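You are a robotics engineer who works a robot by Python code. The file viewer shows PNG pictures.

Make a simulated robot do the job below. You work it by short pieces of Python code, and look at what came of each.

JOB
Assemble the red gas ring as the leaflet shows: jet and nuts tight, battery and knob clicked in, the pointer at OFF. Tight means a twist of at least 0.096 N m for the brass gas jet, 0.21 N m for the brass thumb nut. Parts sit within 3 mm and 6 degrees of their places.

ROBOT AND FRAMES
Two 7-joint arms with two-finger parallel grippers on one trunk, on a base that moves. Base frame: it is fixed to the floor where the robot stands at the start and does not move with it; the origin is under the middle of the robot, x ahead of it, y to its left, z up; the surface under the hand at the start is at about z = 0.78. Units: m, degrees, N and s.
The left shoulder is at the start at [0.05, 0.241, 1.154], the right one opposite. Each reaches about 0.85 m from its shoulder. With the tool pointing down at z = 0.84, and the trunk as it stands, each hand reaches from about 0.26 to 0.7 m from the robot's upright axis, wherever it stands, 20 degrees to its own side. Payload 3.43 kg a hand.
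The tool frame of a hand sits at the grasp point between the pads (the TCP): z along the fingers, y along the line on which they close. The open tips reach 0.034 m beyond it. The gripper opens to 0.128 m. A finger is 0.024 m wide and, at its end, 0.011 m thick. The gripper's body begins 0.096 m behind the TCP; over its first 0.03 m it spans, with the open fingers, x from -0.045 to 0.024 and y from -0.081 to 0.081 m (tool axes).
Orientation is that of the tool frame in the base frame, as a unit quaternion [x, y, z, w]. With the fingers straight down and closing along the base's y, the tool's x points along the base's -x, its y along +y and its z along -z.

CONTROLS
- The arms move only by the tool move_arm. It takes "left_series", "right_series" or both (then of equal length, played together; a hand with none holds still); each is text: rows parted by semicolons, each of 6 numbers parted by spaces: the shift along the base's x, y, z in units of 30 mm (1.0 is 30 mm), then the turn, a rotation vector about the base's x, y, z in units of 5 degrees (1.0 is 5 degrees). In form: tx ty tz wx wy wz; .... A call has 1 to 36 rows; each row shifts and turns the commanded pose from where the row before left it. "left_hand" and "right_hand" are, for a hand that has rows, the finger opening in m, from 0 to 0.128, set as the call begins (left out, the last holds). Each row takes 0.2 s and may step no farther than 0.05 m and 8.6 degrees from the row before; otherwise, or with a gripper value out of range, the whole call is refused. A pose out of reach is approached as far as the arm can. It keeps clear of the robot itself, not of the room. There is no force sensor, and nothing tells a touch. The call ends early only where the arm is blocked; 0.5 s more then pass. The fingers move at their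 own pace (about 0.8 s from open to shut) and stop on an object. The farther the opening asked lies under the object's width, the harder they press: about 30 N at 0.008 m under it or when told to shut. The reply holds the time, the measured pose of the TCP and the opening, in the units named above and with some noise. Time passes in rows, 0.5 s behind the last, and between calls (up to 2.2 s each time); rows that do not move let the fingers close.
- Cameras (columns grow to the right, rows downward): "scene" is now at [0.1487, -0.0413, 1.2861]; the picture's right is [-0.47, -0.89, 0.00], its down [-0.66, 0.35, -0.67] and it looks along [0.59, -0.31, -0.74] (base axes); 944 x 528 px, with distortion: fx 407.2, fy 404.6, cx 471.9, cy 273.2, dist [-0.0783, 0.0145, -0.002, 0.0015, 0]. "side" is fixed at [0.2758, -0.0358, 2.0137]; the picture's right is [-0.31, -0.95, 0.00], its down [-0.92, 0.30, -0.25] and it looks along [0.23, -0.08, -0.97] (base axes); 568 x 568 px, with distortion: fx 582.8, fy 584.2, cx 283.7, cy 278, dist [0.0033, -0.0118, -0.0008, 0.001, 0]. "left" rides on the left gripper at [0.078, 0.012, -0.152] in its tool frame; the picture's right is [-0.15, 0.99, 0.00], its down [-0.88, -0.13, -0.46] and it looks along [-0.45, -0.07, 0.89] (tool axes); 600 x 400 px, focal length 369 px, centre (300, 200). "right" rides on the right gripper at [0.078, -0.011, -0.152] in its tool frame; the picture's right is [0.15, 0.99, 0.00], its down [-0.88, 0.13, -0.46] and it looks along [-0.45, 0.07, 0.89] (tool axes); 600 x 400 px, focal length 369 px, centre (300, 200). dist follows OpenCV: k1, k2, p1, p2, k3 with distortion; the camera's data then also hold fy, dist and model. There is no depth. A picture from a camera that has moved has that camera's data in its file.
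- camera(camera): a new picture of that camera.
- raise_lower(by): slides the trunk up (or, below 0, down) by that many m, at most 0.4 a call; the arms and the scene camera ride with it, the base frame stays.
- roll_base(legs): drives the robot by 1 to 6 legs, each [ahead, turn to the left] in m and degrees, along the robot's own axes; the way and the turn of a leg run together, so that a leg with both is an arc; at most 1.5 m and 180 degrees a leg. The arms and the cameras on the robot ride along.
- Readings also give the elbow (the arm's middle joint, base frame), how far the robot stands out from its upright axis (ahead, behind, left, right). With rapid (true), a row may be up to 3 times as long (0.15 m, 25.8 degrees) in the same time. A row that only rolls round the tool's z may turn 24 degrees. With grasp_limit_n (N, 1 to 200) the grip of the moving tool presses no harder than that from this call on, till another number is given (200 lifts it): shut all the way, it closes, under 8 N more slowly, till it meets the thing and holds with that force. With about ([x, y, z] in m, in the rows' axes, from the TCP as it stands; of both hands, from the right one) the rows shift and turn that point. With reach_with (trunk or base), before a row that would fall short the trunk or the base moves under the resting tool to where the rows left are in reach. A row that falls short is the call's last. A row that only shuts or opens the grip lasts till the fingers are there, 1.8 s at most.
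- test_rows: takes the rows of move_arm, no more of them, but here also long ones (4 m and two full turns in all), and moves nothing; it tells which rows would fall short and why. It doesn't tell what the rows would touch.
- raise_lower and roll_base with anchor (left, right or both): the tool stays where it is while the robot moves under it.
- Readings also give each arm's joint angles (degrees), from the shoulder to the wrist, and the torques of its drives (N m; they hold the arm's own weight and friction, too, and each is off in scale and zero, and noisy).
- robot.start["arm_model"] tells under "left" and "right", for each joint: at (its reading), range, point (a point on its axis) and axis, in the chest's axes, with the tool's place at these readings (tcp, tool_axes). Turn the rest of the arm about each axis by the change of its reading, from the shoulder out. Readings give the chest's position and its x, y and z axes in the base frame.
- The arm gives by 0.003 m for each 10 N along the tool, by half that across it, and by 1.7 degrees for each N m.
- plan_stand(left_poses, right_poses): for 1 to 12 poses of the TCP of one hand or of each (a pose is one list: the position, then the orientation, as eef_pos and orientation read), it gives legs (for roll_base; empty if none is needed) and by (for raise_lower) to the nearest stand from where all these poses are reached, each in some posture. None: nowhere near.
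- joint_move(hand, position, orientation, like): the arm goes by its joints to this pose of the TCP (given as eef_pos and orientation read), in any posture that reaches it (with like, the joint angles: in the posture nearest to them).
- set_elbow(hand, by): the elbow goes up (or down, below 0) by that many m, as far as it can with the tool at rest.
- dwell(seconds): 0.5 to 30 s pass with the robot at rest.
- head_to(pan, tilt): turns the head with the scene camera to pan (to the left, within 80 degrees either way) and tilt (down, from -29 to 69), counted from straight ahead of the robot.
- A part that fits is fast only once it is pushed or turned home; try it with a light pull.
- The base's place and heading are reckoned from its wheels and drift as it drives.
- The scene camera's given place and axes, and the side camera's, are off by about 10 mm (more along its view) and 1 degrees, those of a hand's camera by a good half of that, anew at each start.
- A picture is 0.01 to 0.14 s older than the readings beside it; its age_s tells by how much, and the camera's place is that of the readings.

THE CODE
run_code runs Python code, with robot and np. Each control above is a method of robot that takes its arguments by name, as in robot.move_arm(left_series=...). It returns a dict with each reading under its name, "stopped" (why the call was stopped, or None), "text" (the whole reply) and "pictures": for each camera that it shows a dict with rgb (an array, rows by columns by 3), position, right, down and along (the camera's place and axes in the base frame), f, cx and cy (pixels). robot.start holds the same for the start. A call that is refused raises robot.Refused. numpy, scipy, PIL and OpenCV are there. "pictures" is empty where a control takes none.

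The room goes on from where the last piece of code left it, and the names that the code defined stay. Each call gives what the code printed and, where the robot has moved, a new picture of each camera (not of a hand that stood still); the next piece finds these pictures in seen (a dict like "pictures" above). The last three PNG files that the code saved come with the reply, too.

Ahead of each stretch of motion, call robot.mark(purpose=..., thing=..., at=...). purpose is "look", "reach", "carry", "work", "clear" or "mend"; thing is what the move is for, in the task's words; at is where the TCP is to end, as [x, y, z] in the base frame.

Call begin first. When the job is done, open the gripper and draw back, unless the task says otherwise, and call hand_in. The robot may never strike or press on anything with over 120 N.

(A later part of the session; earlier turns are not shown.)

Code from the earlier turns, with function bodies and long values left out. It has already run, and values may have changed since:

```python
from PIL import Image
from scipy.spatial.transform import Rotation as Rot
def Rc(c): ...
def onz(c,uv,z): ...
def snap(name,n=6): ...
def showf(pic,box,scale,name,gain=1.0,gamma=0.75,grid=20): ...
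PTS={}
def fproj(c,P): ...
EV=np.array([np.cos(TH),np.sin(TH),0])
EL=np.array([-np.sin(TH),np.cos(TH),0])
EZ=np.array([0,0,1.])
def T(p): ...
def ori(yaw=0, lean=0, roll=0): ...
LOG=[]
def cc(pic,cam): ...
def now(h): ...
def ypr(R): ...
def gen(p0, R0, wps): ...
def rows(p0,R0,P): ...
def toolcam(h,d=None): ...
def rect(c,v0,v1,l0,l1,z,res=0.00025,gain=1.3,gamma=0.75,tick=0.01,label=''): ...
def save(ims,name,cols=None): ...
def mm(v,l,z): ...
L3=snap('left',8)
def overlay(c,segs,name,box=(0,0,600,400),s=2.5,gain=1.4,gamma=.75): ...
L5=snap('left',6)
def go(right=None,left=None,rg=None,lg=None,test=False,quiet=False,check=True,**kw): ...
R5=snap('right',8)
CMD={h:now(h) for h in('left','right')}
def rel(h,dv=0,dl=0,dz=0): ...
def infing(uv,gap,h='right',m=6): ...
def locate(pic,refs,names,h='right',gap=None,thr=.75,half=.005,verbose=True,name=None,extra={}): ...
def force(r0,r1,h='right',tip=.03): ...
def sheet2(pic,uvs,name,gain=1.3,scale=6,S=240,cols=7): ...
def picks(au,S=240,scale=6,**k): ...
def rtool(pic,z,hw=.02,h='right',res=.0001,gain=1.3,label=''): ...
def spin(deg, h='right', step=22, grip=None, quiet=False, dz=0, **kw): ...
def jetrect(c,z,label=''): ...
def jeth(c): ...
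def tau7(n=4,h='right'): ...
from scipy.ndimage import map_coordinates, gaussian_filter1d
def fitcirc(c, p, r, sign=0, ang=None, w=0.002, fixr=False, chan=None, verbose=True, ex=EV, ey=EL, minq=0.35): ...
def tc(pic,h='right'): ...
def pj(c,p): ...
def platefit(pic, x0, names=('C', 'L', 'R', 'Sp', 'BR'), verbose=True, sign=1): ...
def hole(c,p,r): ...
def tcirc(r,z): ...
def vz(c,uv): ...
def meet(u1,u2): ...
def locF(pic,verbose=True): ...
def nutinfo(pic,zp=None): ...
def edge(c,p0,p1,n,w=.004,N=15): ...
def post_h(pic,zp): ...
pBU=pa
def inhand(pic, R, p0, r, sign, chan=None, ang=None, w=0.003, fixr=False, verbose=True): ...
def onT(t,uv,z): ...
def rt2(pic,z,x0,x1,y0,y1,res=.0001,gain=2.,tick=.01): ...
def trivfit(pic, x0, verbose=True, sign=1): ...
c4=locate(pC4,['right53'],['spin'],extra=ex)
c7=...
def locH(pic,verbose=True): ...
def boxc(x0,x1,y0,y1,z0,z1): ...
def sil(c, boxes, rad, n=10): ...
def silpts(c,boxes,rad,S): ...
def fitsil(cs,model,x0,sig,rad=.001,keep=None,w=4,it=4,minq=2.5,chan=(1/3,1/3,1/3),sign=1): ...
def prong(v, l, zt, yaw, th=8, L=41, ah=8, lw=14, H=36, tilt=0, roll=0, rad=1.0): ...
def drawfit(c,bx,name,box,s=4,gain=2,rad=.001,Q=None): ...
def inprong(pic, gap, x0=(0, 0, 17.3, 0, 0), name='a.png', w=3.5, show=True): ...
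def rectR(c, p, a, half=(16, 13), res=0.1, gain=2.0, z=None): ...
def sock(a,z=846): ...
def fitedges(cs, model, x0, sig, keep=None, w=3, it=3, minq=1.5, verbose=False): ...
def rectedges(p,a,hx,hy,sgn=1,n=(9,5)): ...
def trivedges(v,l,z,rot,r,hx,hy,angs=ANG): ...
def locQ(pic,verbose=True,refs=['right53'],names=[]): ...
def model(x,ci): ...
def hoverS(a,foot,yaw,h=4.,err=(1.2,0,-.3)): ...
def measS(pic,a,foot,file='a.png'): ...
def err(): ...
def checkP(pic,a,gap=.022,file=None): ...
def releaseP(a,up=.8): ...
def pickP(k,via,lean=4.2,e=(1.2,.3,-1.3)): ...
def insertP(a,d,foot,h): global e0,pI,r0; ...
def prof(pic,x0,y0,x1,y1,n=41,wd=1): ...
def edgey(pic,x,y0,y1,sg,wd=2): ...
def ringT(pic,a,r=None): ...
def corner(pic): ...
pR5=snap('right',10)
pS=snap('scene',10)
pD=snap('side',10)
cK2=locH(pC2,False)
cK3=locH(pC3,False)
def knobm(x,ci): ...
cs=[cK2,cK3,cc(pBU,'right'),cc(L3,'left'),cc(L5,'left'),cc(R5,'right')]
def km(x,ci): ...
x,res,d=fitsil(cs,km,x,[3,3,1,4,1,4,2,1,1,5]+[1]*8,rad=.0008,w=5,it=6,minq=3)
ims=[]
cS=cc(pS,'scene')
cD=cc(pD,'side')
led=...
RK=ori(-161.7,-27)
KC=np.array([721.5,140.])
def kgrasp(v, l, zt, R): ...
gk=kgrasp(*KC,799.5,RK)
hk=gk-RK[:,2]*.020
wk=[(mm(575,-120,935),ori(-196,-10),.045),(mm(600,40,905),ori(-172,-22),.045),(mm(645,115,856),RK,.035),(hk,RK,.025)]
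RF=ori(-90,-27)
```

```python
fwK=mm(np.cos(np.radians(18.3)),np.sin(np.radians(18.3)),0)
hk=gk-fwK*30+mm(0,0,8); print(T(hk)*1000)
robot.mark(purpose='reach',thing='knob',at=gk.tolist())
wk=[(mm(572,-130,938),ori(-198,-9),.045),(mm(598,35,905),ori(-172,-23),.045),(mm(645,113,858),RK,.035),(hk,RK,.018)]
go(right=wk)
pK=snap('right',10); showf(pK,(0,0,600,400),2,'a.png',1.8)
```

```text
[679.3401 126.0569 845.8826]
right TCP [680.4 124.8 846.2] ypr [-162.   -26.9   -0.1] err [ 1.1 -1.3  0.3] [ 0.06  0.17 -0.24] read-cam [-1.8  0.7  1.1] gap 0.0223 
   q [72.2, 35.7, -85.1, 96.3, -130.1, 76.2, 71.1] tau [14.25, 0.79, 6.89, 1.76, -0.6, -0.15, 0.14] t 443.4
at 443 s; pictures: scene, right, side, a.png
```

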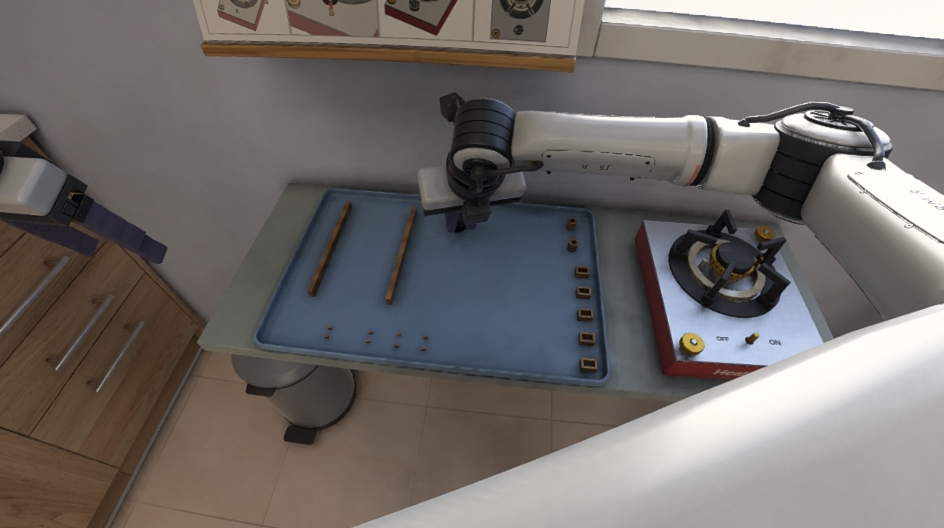

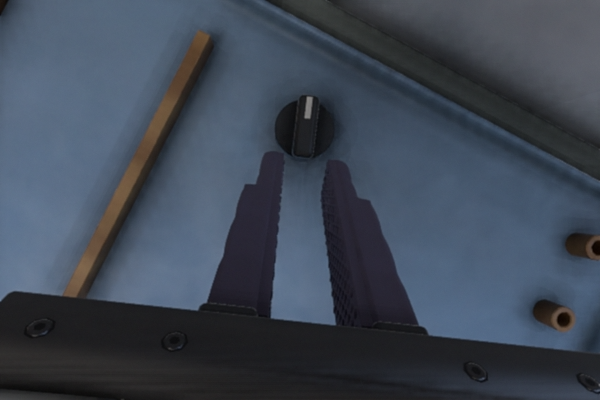

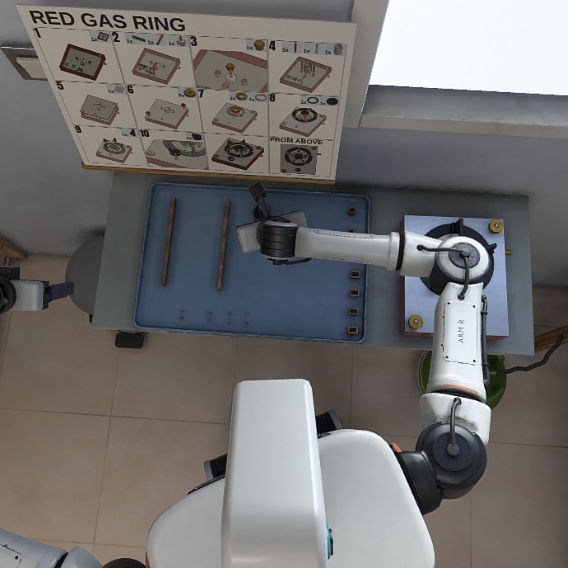

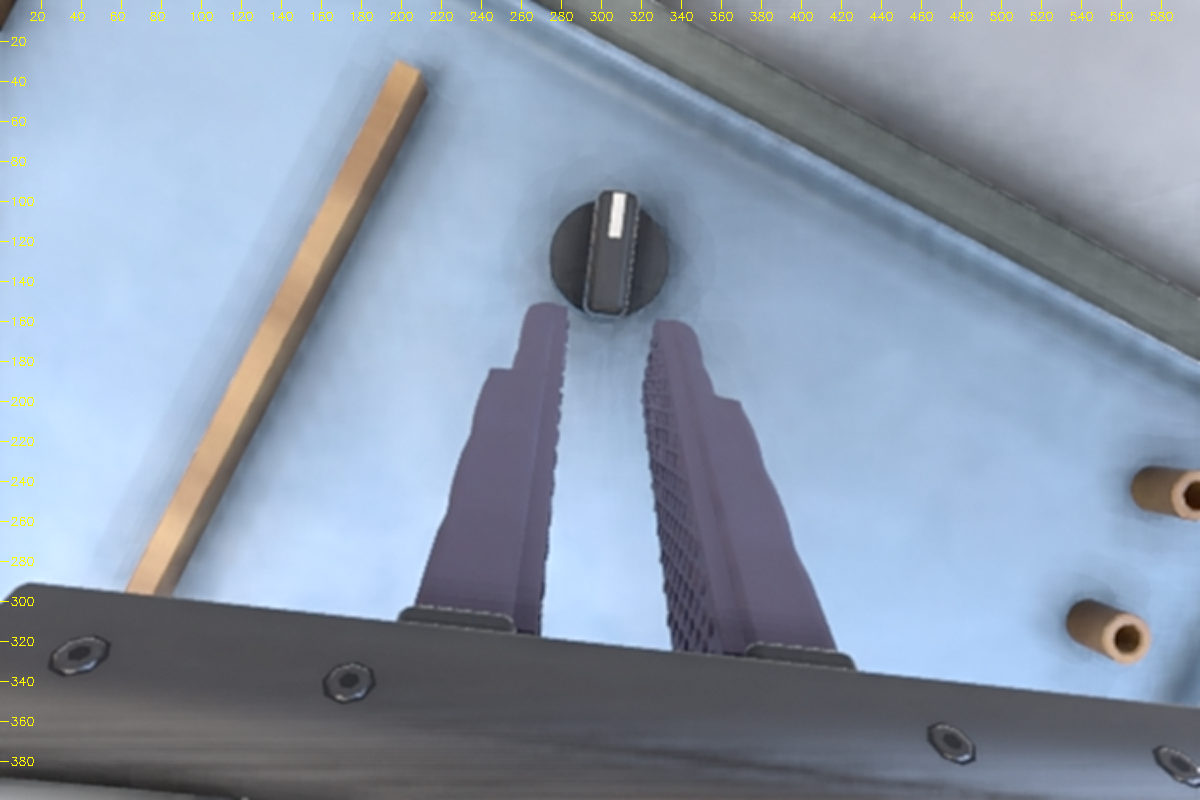

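```python
cK=cc(pK,'right'); q,_=fitcirc(cK,PTS['igH'],.0046,1,w=.003)
cKl=locate(pK,[],[],extra={'igH':pj(cK,q)})
cs=[cKl,cK3]
x,res,d=fitsil(cs,lambda x,ci:knobm(x,0),np.r_[721.5,140.3,783.3,799,17.6,18,11.2,-17,17.5,811],[3,3,3,4,1,4,2,1,1,5],rad=.0008,w=5,it=6,minq=3,keep=lambda ci,u,p: ci==1 or not infing(u,.0223,'right')); print(np.round(x,2),res); xK=x.copy()
u=pj(cKl,mm(721,141,800)).astype(int); drawfit(cKl,knobm(x,0),'a.png',(u[0]-45,u[1]-45,u[0]+45,u[1]+45),8,rad=.0008,Q=d[0][1])
save([rect(cKl,.695,.75,.11,.17,x[9]/1000,.00007,2.2,tick=.005)],'b.png')
```

```text
circle [686.59 -57.2  800.16] r 4.41 n 60 res 0.1
located [680.4 125.3 845.8] [-162.01  -26.86   -0.14] vs cmd [ 1.1 -0.8 -0.1] {'igH': [-0.0, -0.0]}
[722.9  140.57 782.12 797.73  17.95  18.18  11.09 -17.    17.44 808.76] 0.1798306202451083
at 443 s; pictures: a.png, b.png
```

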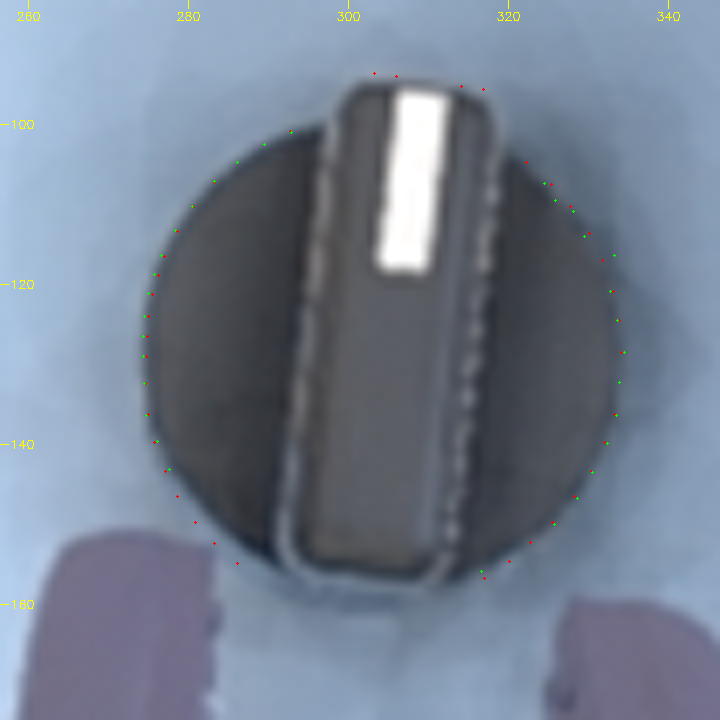

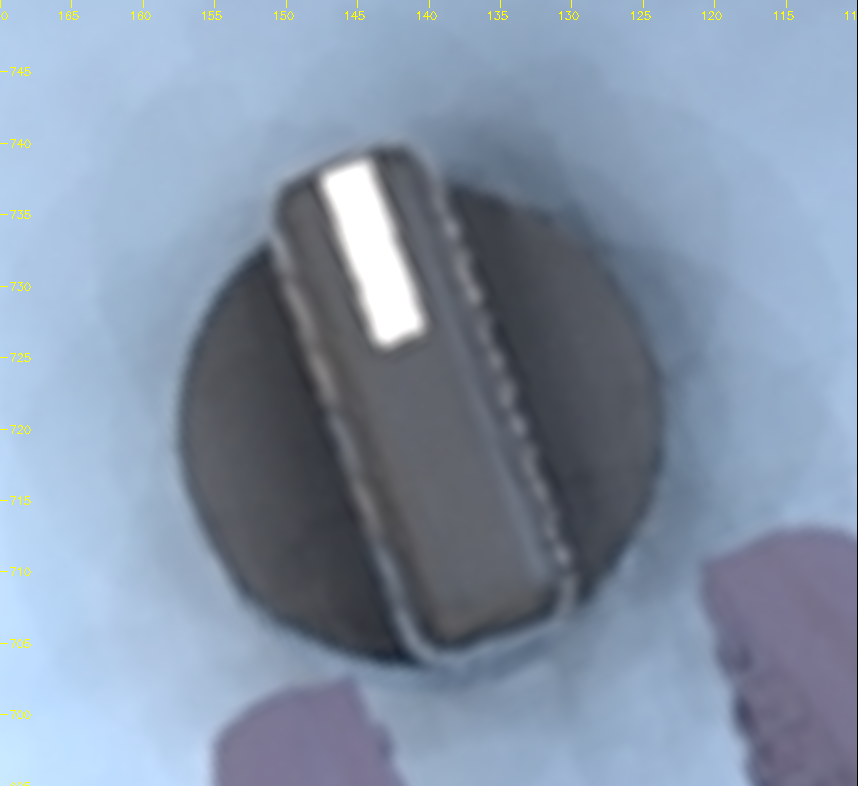

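```python
gk=kgrasp(722.9,140.6,798.7,RK)-mm(1.1,-.8,-.1); print(T(gk)*1000)
robot.mark(purpose='reach',thing='knob',at=gk.tolist())
r0=LOG[-1]
go(right=[(gk+mm(0,0,5)-fwK*4,RK,.014),(gk,RK,.0035)],quiet=True); print('F',force(r0,LOG[-1]),err())
go(right=[('wait',1)],rg=0.0,grasp_limit_n=30)
pK2=snap('right',12); showf(pK2,(240,90,370,220),7,'a.png',2.2)
```

```text
[708.1229 136.8767 837.1826]
F [ 0.1 -0.6 -1.1] [ 0.5 -0.5 -0.5]
right TCP [708.5 136.3 836.7] ypr [-161.5  -26.8   -0.2] err [ 0.4 -0.6 -0.5] [0.07 0.26 0.22] read-cam [-2.2  1.  -0.2] gap 0.0109 
   q [72.1, 32.7, -84.7, 87.7, -129.2, 72.7, 66.0] tau [15.74, 0.66, 7.14, 1.17, -0.43, -0.17, 0.01] t 445.5
at 446 s; pictures: scene, right, side, a.png
```

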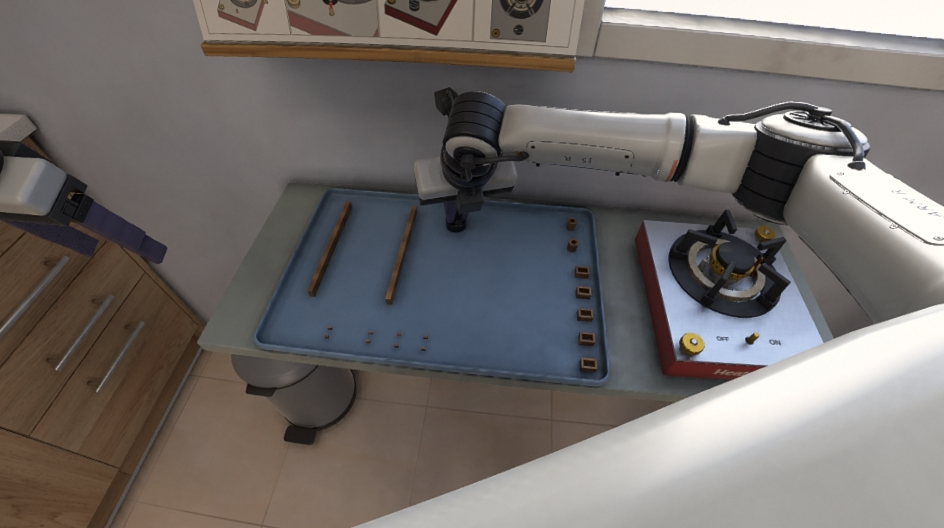

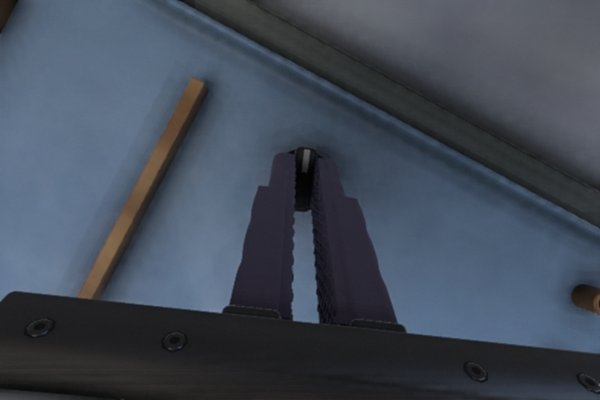

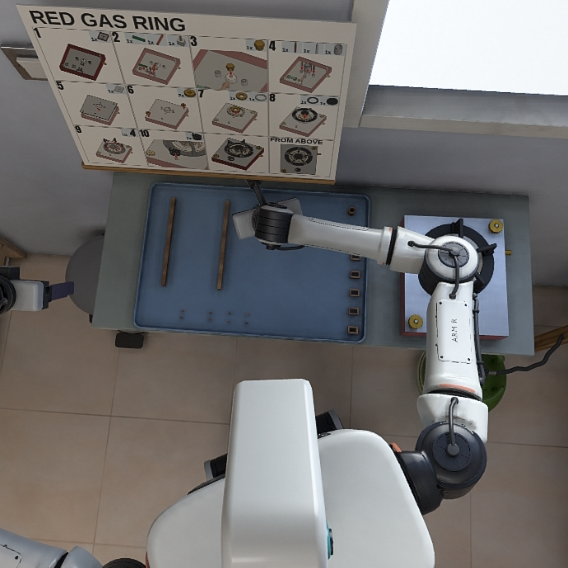

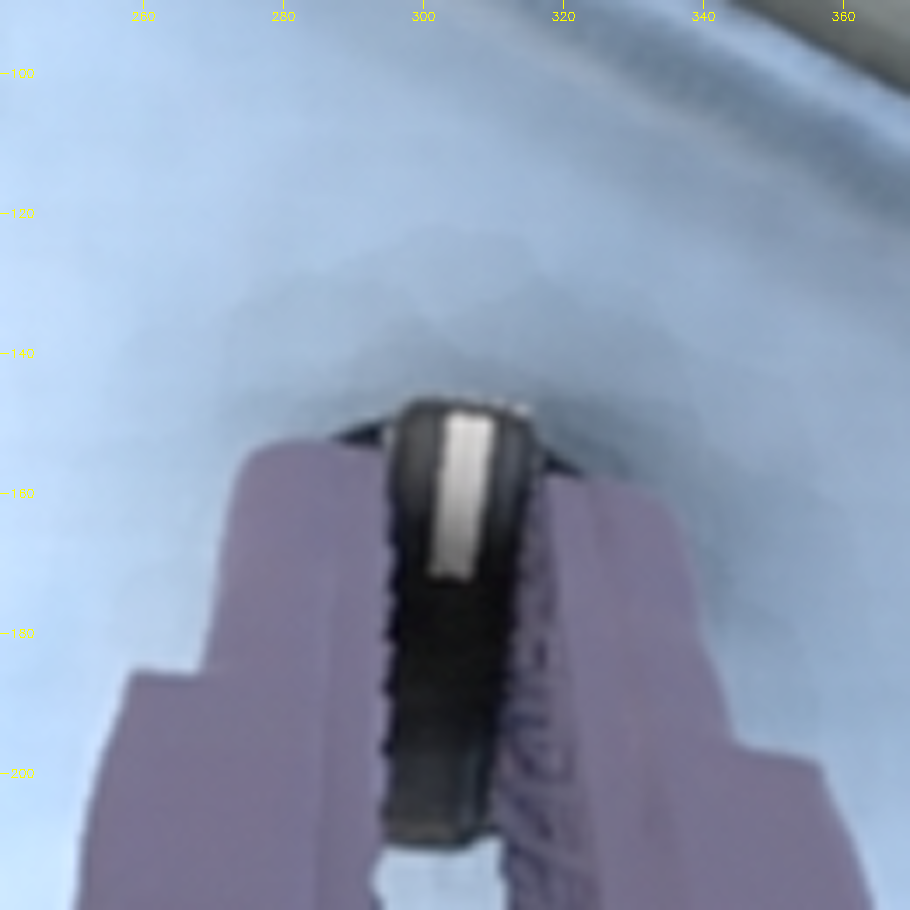

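```python
def tpose(c):
    t=toolcam('right'); R=Rc(c).T@Rc(t); return c['position']-R@t['position'],R
def stripe(c,v,l,a,z,verbose=True,w=3):
    x,res,d=fitedges([c],lambda x,ci:rectedges((x[0],x[1],z),x[2],x[3],x[4],sgn=-1,n=(11,5)),[v,l,a,6.3,1.8],[3,3,3,.5,.5],w=w,it=4,minq=3)
    if verbose: print('stripe',np.round(x,2),round(res,2),len(d[0][0]))
    return x
s1=stripe(cKl,732.3,143.7,18,809)
off=Rot.from_euler('Z',-s1[2],degrees=True).as_matrix()[:2,:2]@(xK[:2]-s1[:2]); print('centre from stripe',off)
pc_,_=fitcirc(cKl,mm(722.9,140.57,797.2),.018,1,ang=np.r_[np.arange(50,150,5),np.arange(-130,-15,5)],w=.0015)
off2=Rot.from_euler('Z',-s1[2],degrees=True).as_matrix()[:2,:2]@(T(pc_)[:2]*1000-s1[:2]); print('centre from stripe',off2)
c=cc(pK2,'right'); s2=stripe(c,732.3,143.7,18,809,w=4); tp,tR=tpose(c)
kc=s2[:2]+Rot.from_euler('Z',s2[2],degrees=True).as_matrix()[:2,:2]@((off+off2)/2)
kb=tR.T@(mm(*kc,782.1)-tp); kup=tR.T@EZ; ks=tR.T@(mm(*s2[:2],809)-tp)
print('bottom centre in tool',np.round(kb*1000,2),'stripe',np.round(ks*1000,2),'yaw rel',s2[2]-ypr(tR)[0]-180,ypr(tR))
```

```text
stripe [732.26 143.88  18.79   6.21   1.72] 0.07 32
centre from stripe [-9.9294 -0.1105]
circle [722.49 140.6  797.2 ] r 18.01 n 40 res 0.06
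centre from stripe [-10.3057   0.0398]
stripe [731.25 143.78  18.62   6.23   1.66] 0.07 32
bottom centre in tool [-12.23   0.28  54.94] stripe [ 8.92  0.16 35.48] yaw rel 0.17186091505783452 [-161.5491  -26.7755   -0.1625]
at 446 s; pictures: none, as the robot has not moved
```

```python
RF=ori(-90.1,-26.8); SP=mm(501.8,-270,850.4)
hf=SP+mm(0,0,4)-RF@kb-mm(.6,0,0); print(T(hf)*1000)
robot.mark(purpose='carry',thing='knob',at=(hf-mm(0,0,20)).tolist())
w=[(rel('right',-3,-1,8),None,.008),(mm(648,114,853),None,.03),(mm(585,35,900),ori(-142,-27),.045),(mm(522,-135,935),ori(-108,-27),.045),(hf+mm(1,14,14),RF,.04),(hf,RF,.01)]
go(right=w)
pK3=snap('right',12); showf(pK3,(0,0,600,400),2,'a.png',1.3)
```

```text
[ 500.8956 -283.8506  908.9492]
right TCP [ 502.  -285.7  909. ] ypr [-90.4 -26.5  -0.5] err [ 1.1 -1.9  0.1] [-0.34  0.42 -0.13] read-cam [-1.3  0.7  0.1] gap 0.0109 
   q [78.9, 122.1, -91.9, 116.9, -63.2, 70.2, -77.9] tau [-0.42, 2.17, 6.58, 0.23, 0.47, -0.03, 0.06] t 449.8
at 450 s; pictures: scene, right, side, a.png
```

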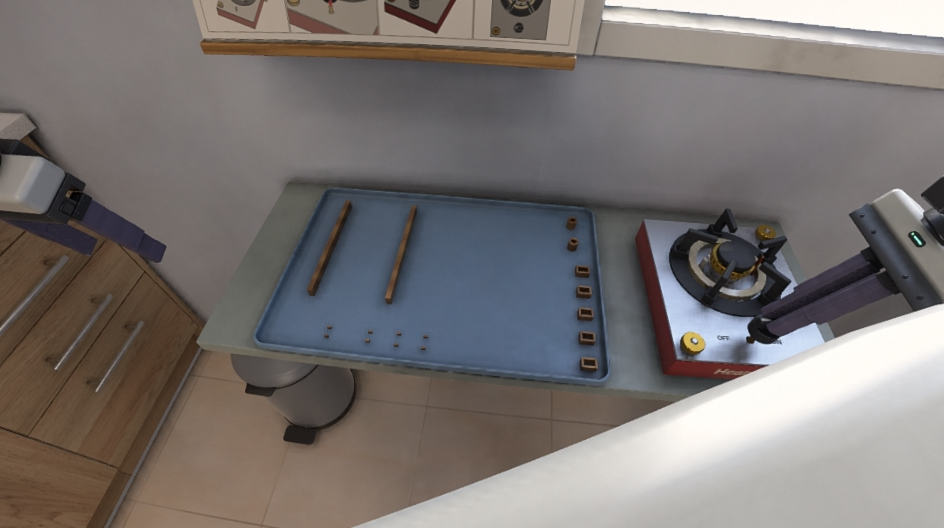

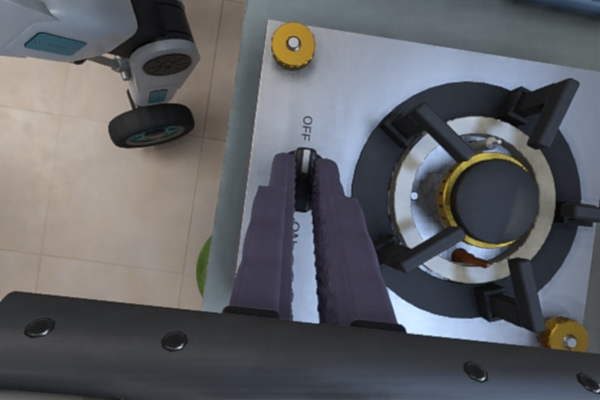

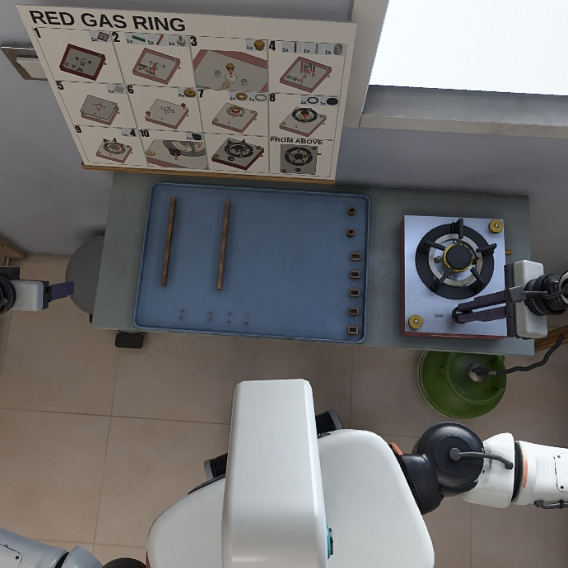

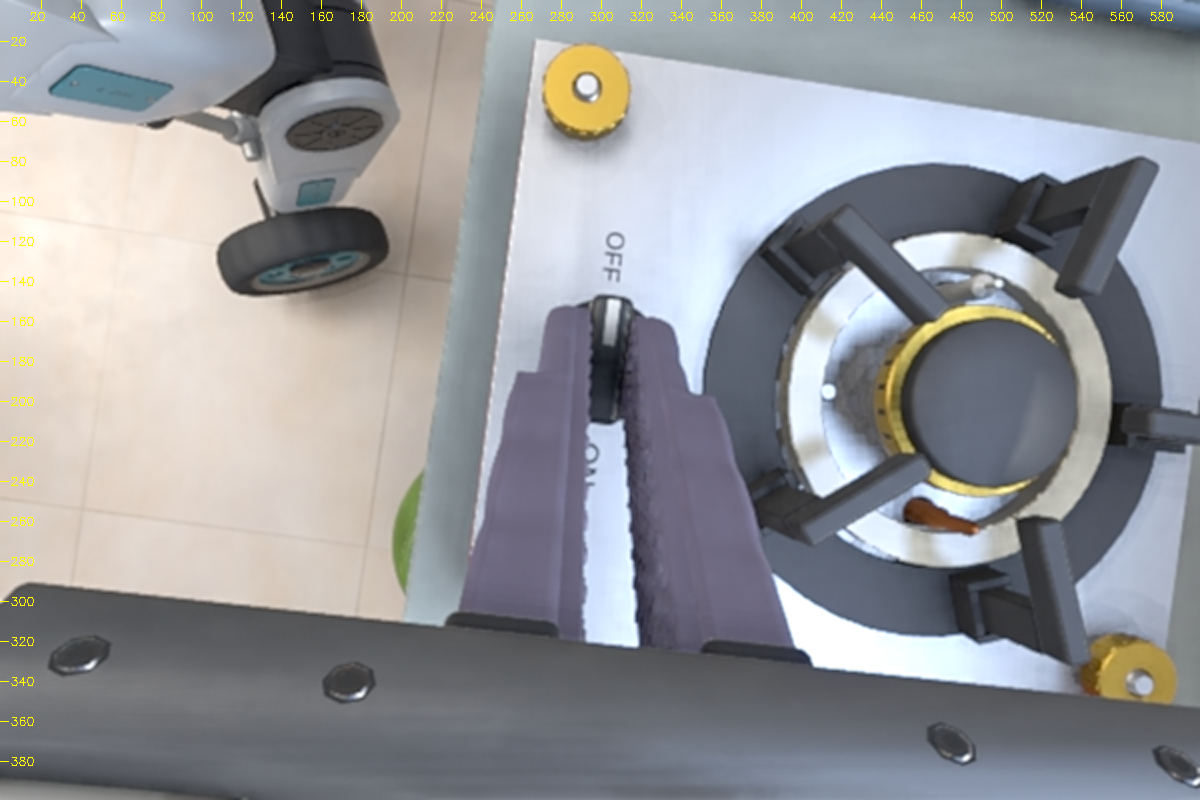

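```python
def ringfit(c,p,r,ang=None):
    # centre of a printed letter O: darkest ring
    im=c['f32'].mean(2); a=np.radians(np.arange(0,360,10) if ang is None else ang)
    def val(x,rr):
        P=p+mm(x[0],x[1],0)+(np.cos(a)[:,None]*EV*rr*1.12+np.sin(a)[:,None]*EL*rr)/1000; uv=fproj(c,P)
        return map_coordinates(im,[uv[:,1],uv[:,0]],order=3).mean()
    best=min(((val((i,j),r)-.5*val((i,j),r*.45)-.5*val((i,j),r*1.5),i,j) for i in np.arange(-3,3.1,.5) for j in np.arange(-3,3.1,.5)))
    from scipy.optimize import minimize
    s=minimize(lambda x:val(x,r)-.5*val(x,r*.45)-.5*val(x,r*1.5),best[1:],method='Nelder-Mead',options=dict(xatol=.01,fatol=1e-4,initial_simplex=np.array(best[1:])+[[0,0],[.3,0],[0,.3]]))
    return p+mm(*s.x,0)
P0={'OFF':mm(502.5,-229.2,832.5),'ON':mm(502.5,-301.8,832.5),'spin':PTS['spin'],'postF':PTS['postF'],'qF':PTS['qF']}
views={'c4':(c4,.0508),'c7':(c7,.0588),'R3':(cc(pR3,'right'),.022),'R5':(cc(pR5,'right'),.022),'R4':(cc(pR4,'right'),.022),'K3':(cc(pK3,'right'),.011)}
def meas(c,gap,hidden=()):
    U={}
    for n,p in P0.items():
        u=pj(c,p)
        if n in hidden or not(8<u[0]<592 and 8<u[1]<280) or (infing(u,gap,'right') and not (gap<.012 and n=='ON')): continue
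        if n in('OFF','ON'): q=ringfit(c,p,2.45 if n=='OFF' else 2.95)
        elif n=='spin':
            dd=T(p-c['position']); a0=np.degrees(np.arctan2(dd[1],dd[0])); q,_=fitcirc(c,p-mm(0,0,.7),.0036,1,w=.0025,chan=(-1,0,1),verbose=False,ang=np.arange(a0-80,a0+81,6),fixr=True); q=q+mm(0,0,.7)
        elif n=='postF': q,_=fitcirc(c,p-mm(0,0,3.5),.014,1,w=.003,chan=(-1,0,1),verbose=False,ang=np.degrees(np.arctan2(*T(p-c['position'])[1::-1]))+np.arange(-90,91,6),fixr=True)
        else: q,_=fitcirc(c,p,.0025,-1,w=.002,verbose=False)
        U[n]=pj(c,q)
    return U
MU={k:meas(c,g,('spin',) if k=='K3' else ()) for k,(c,g) in views.items()}
for k,U in MU.items(): print(k,np.round(T(views[k][0]['position'])*1000),{n:np.round(T(onz(views[k][0],u,P0[n][2]-(.0035 if n=='postF' else 0)))*1000,2)[:2].tolist() for n,u in U.items()})
save([rect(views[k][0],.475,.535,-.32,-.215,.8325,.00015,1.2,label=k) for k in('R3','K3')],'a.png',1)
```

```text
c4 [ 606. -122. 1016.] {'OFF': [502.62, -229.42], 'ON': [502.55, -301.92], 'spin': [501.71, -269.56], 'qF': [580.13, -270.82]}
c7 [ 605. -126. 1007.] {'OFF': [502.73, -229.3], 'ON': [502.63, -301.65], 'spin': [501.77, -269.38], 'qF': [580.12, -270.85]}
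R3 [ 623. -251. 1087.] {'OFF': [503.1, -229.7], 'spin': [502.74, -269.67], 'postF': [486.85, -185.86], 'qF': [579.98, -270.99]}
R5 [ 637. -266. 1089.] {'ON': [502.99, -300.99], 'spin': [502.82, -269.25], 'postF': [486.43, -184.43], 'qF': [580.22, -270.09]}
R4 [ 629. -283. 1089.] {'OFF': [502.54, -229.31], 'postF': [485.68, -184.79], 'qF': [579.78, -270.66]}
K3 [ 489. -282. 1082.] {'OFF': [502.98, -229.98], 'ON': [503.07, -302.29], 'postF': [487.0, -185.88], 'qF': [580.79, -271.31]}
at 450 s; pictures: a.png
```

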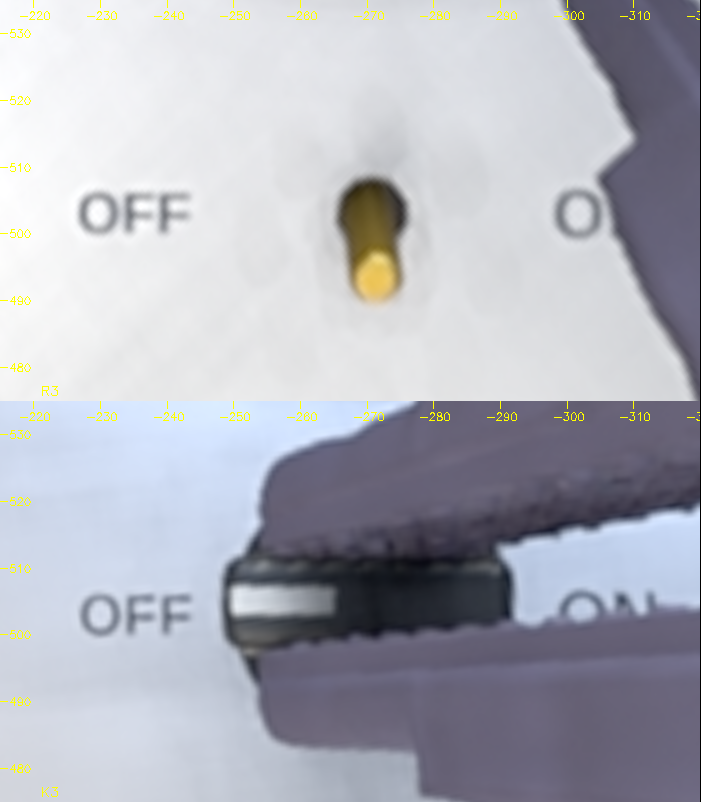

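```python
def measK(pic,verbose=True):
    c=cc(pic,'right'); tp,tR=tpose(c); U=meas(c,.011,('spin',))
    W={n:T(onz(c,u,P0[n][2]-(.0035 if n=='postF' else 0)))*1000 for n,u in U.items()}
    sp=W['OFF'][:2]+[-.55,-40.15]
    sw=T(tp+tR@ks)*1000; s=stripe(c,sw[0],sw[1],ypr(tR)[0]+180,sw[2],verbose=False)
    B=T(tp+tR@kb)*1000
    # height from the spacing of the marks
    dist=np.linalg.norm(W['postF'][:2]-W['qF'][:2])
    print('spindle',np.round(sp,2),'bore',np.round(B,2),'need',np.round(sp-B[:2],2),'stripe shift',np.round(s[:2]-sw[:2],2),'pointer',round(s[2],1),'ypr',np.round(ypr(tR),1),{n:np.round(w[:2],1).tolist() for n,w in W.items()},round(dist,2))
    return sp-B[:2]
dK=measK(pK3)
pS=snap('scene',12); showf(pS,(730,305,800,360),14,'a.png',1.4)
```

```text
spindle [ 502.43 -270.13] bore [ 501.91 -272.18  854.38] need [0.52 2.05] stripe shift [-0.02 -0.14] pointer 89.8 ypr [-90.4 -26.5  -0.5] {'OFF': [503.0, -230.0], 'ON': [503.1, -302.3], 'postF': [487.0, -185.9], 'qF': [580.8, -271.3]} 126.87
at 450 s; pictures: a.png
```

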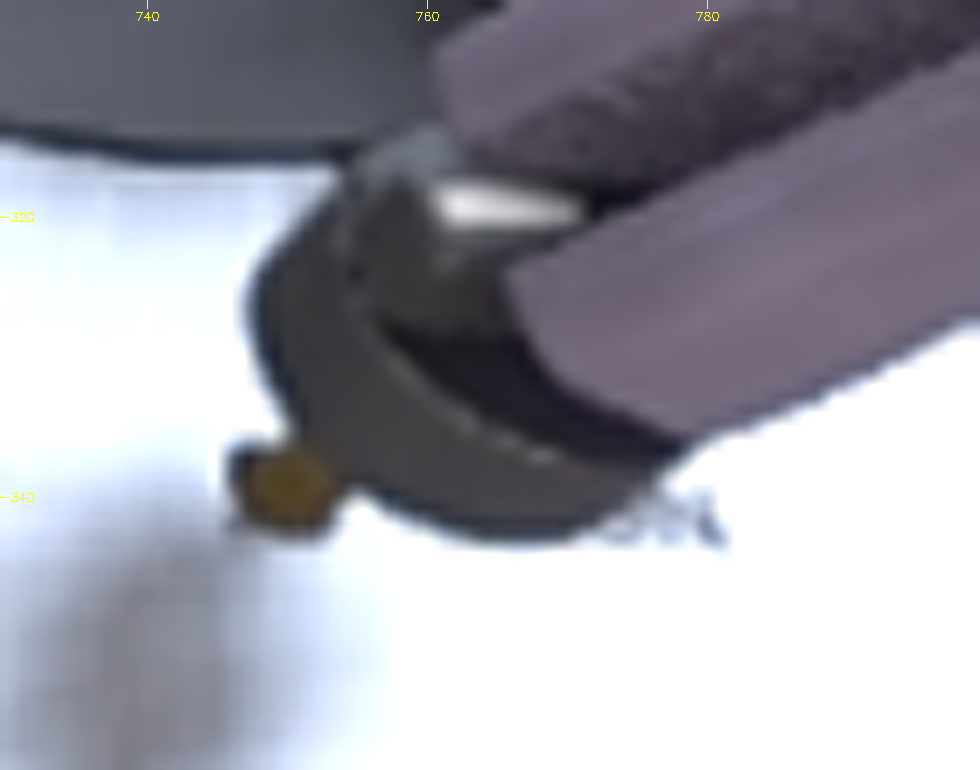

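```python
go(right=[(rel('right',.3,1.3,-2.6),None,.0012)],quiet=True); r0=LOG[-1]; e0=err(); print(e0)
pK4=snap('right',12); dK=measK(pK4)
```

```text
[ 1.5 -0.3  0.3]
spindle [ 502.43 -268.79] bore [ 502.69 -269.3   851.99] need [-0.26  0.51] stripe shift [-0.03 -0.14] pointer 89.7 ypr [-90.4 -26.5  -0.4] {'OFF': [503.0, -228.6], 'ON': [503.0, -301.0], 'postF': [487.0, -184.5], 'qF': [580.9, -270.0]} 127.05
at 451 s; pictures: scene, side
```

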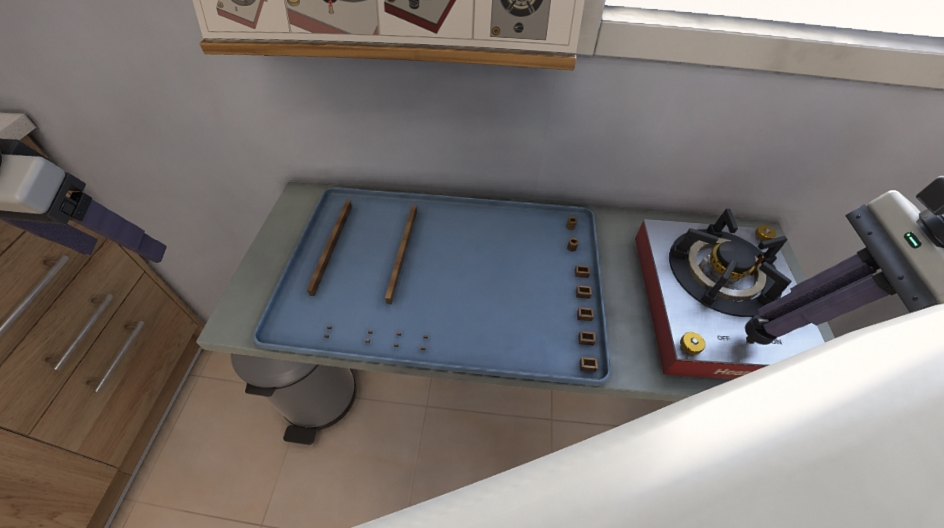

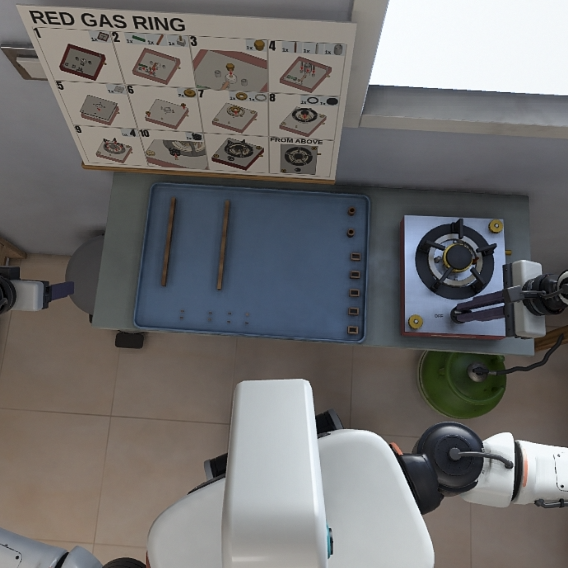

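```python
go(right=[(rel('right',-.2,.45,-1),None,.001),(rel('right',-.2,.45,-5),None,.001)],quiet=True)
print('F',force(r0,LOG[-1]),err()-e0)
pK5=snap('right',12); dK=measK(pK5)
```

```text
F [ 0.2 -0.2  0. ] [0. 0. 0.]
spindle [ 503.23 -269.05] bore [ 502.46 -268.88  846.98] need [ 0.77 -0.17] stripe shift [-0.03 -0.13] pointer 89.8 ypr [-90.3 -26.5  -0.5] {'OFF': [503.8, -228.9], 'ON': [503.8, -301.2], 'postF': [487.8, -184.8], 'qF': [581.6, -270.2]} 126.9
at 452 s; pictures: scene, right, side
```

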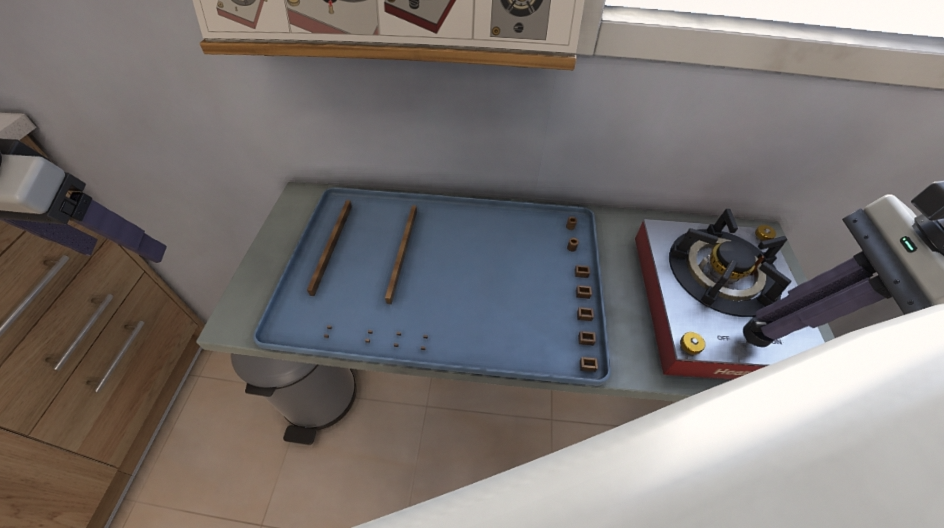

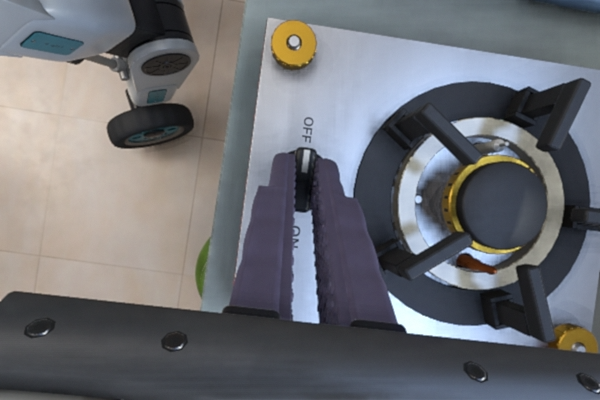

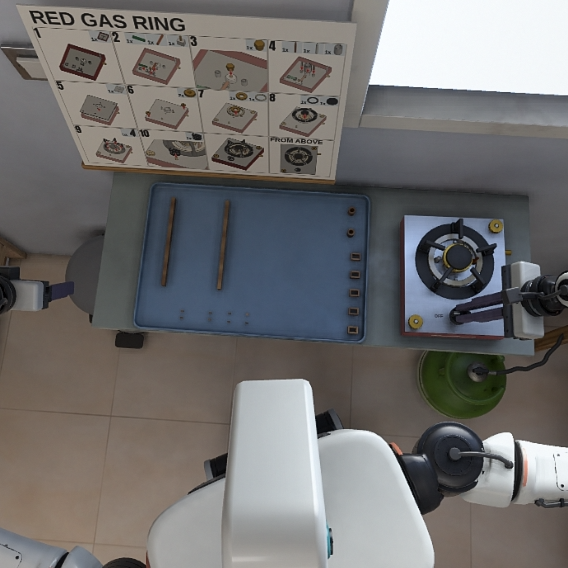

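```python
robot.mark(purpose='work',thing='knob',at=rel('right',.5,0,-14).tolist())
go(right=[(rel('right',.5,0,-7),None,.0018)],quiet=True)
print('F',force(r0,LOG[-1]),err()-e0)
pK6=snap('right',12); dK=measK(pK6)
```

```text
F [ 0.2 -0.7  0.4] [-1.1 -0.1  0.9]
spindle [ 502.38 -269.35] bore [ 501.82 -269.02  840.88] need [ 0.56 -0.33] stripe shift [-0.03 -0.14] pointer 89.9 ypr [-90.3 -26.4  -0.5] {'OFF': [502.9, -229.2], 'ON': [503.1, -301.6], 'postF': [486.9, -185.0], 'qF': [581.0, -270.5]} 127.11
at 453 s; pictures: scene, right, side
```

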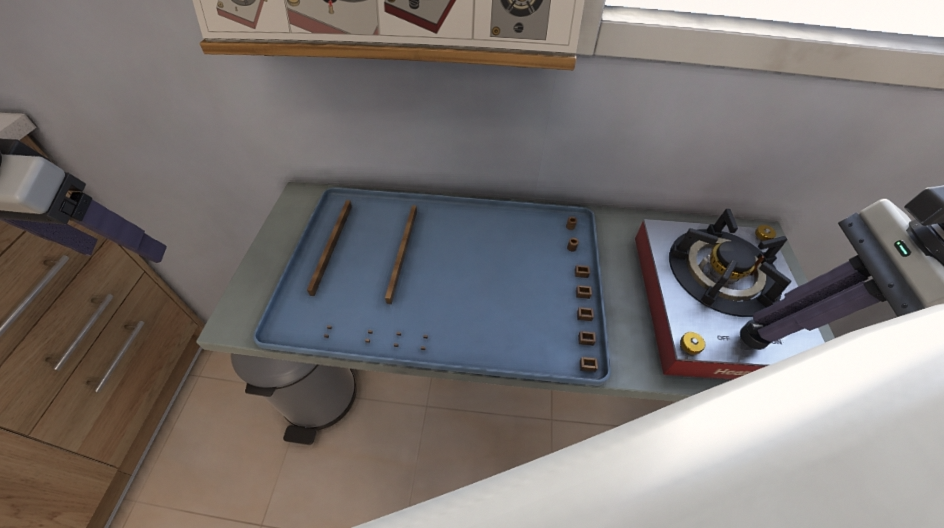

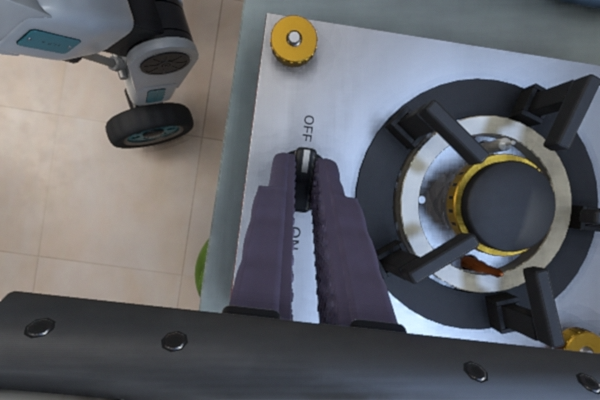

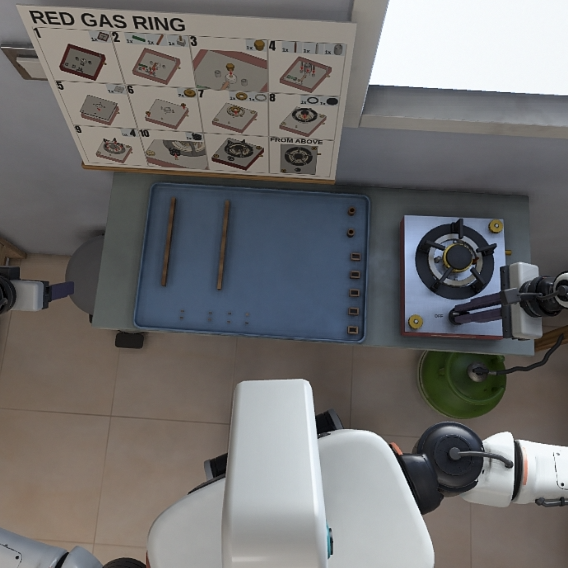

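```python
def kz():
    p,R=now('right'); return round(T(p+R@kb)[2]*1000,2)
Fz=0
for i in range(4):
    go(right=[(rel('right',.1,.6 if Fz>3 else 0,-3),None,.0015)],quiet=True)
    F=force(r0,LOG[-1]); Fz=F[2]; print('cmd',round(T(CMD['right'][0]+RF@kb)[2]*1000,1),'z',kz(),'F',F,err()-e0)
    if Fz>11: break
pK7=snap('right',12); dK=measK(pK7)
```

```text
cmd 836.8 z 838.16 F [ 0.2 -0.7  0.3] [-1.  -0.6  1.2]
cmd 833.8 z 834.71 F [ 0.1 -0.4  1.8] [-0.2 -0.8  0.7]
cmd 830.8 z 834.5 F [-0.2 -3.   5.6] [-1.3 -1.3  3.4]
cmd 827.8 z 834.51 F [-1.8 -5.9 15.2] [-1.5 -2.   6.4]
spindle [ 502.14 -269.55] bore [ 502.07 -269.87  834.51] need [0.07 0.32] stripe shift [-0.05 -0.15] pointer 89.7 ypr [-90.3 -26.8  -0.2] {'OFF': [502.7, -229.4], 'ON': [502.7, -301.6], 'postF': [486.8, -185.2], 'qF': [580.6, -270.7]} 126.9
at 457 s; pictures: scene, right, side
```

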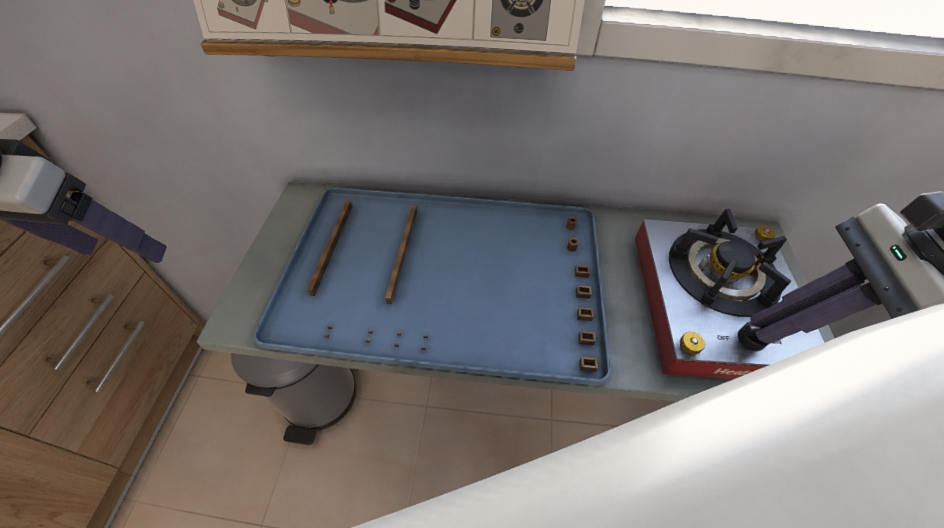

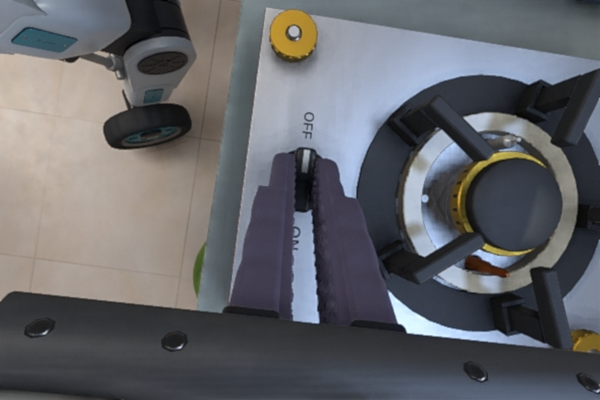

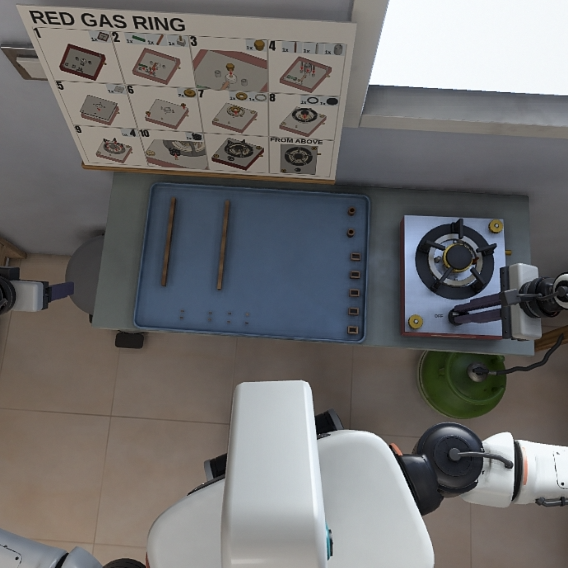

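```python
for dl,dz in((-1.2,-2.5),(0,-2.2)):
    go(right=[(rel('right',0,dl,dz),None,.0013)],quiet=True)
    F=force(r0,LOG[-1]); print('cmd',round(T(CMD['right'][0]+RF@kb)[2]*1000,1),'z',kz(),'F',F,err()-e0)
pK8=snap('right',12); dK=measK(pK8)
```

```text
cmd 825.3 z 834.52 F [-1.9 -2.1 18.9] [-1.4 -0.8  8.9]
cmd 823.1 z 834.65 F [-2.3 -2.3 23.1] [-1.3  0.2 11.2]
spindle [ 502.17 -268.39] bore [ 502.18 -268.75  834.65] need [-0.01  0.36] stripe shift [-0.07 -0.14] pointer 89.6 ypr [-90.2 -27.   -0.2] {'OFF': [502.7, -228.2], 'ON': [502.9, -300.5], 'postF': [486.7, -184.0], 'qF': [580.7, -269.5]} 127.07
at 458 s; pictures: scene, side
```

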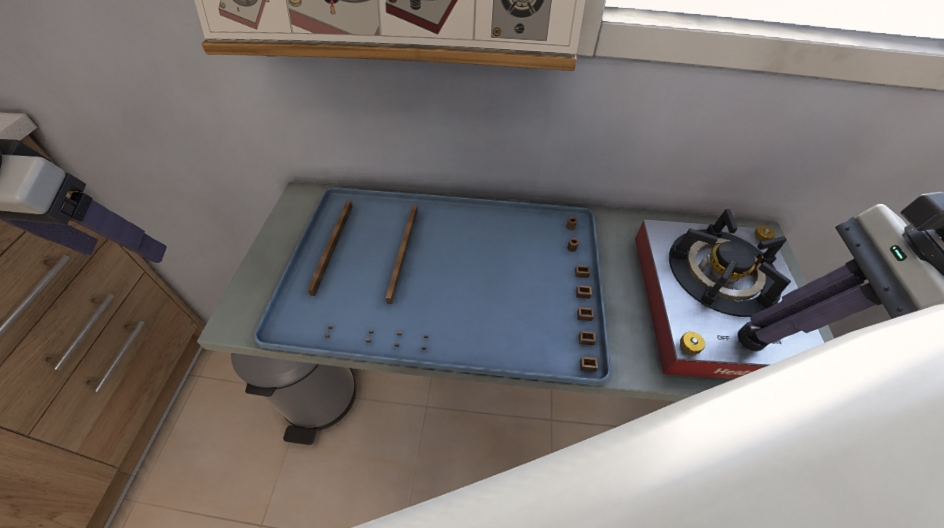

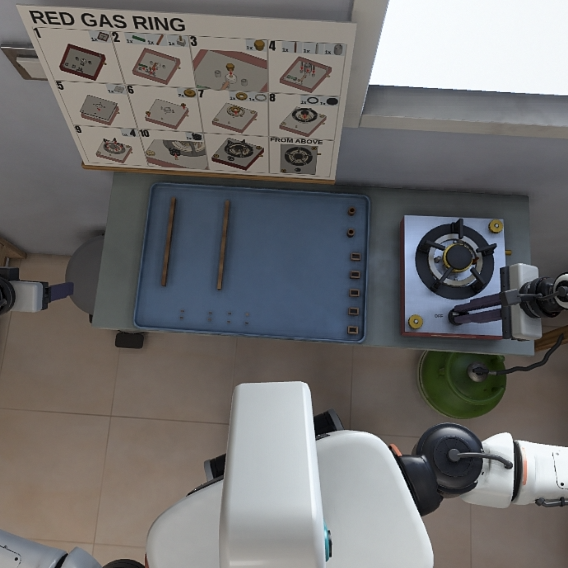

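```python
go(right=[(rel('right',-.6,.2,11.2),None,.004),(rel('right',-.6,.2,14.4),None,.0012)],quiet=True)
F=force(r0,LOG[-1]); print('cmd',round(T(CMD['right'][0]+RF@kb)[2]*1000,1),'z',kz(),'F',F,err()-e0)
pK9=snap('right',12); dK=measK(pK9)
```

```text
cmd 837.5 z 839.48 F [ 0.7 -0.1 -0.9] [-1.5 -0.4  1.7]
spindle [ 502.41 -269.54] bore [ 501.42 -269.42  839.48] need [ 1.   -0.12] stripe shift [-0.06 -0.13] pointer 89.5 ypr [-90.3 -26.8  -0.3] {'OFF': [503.0, -229.4], 'ON': [503.0, -301.9], 'postF': [487.0, -185.0], 'qF': [581.1, -270.9]} 127.35
at 459 s; pictures: scene, right, side
```

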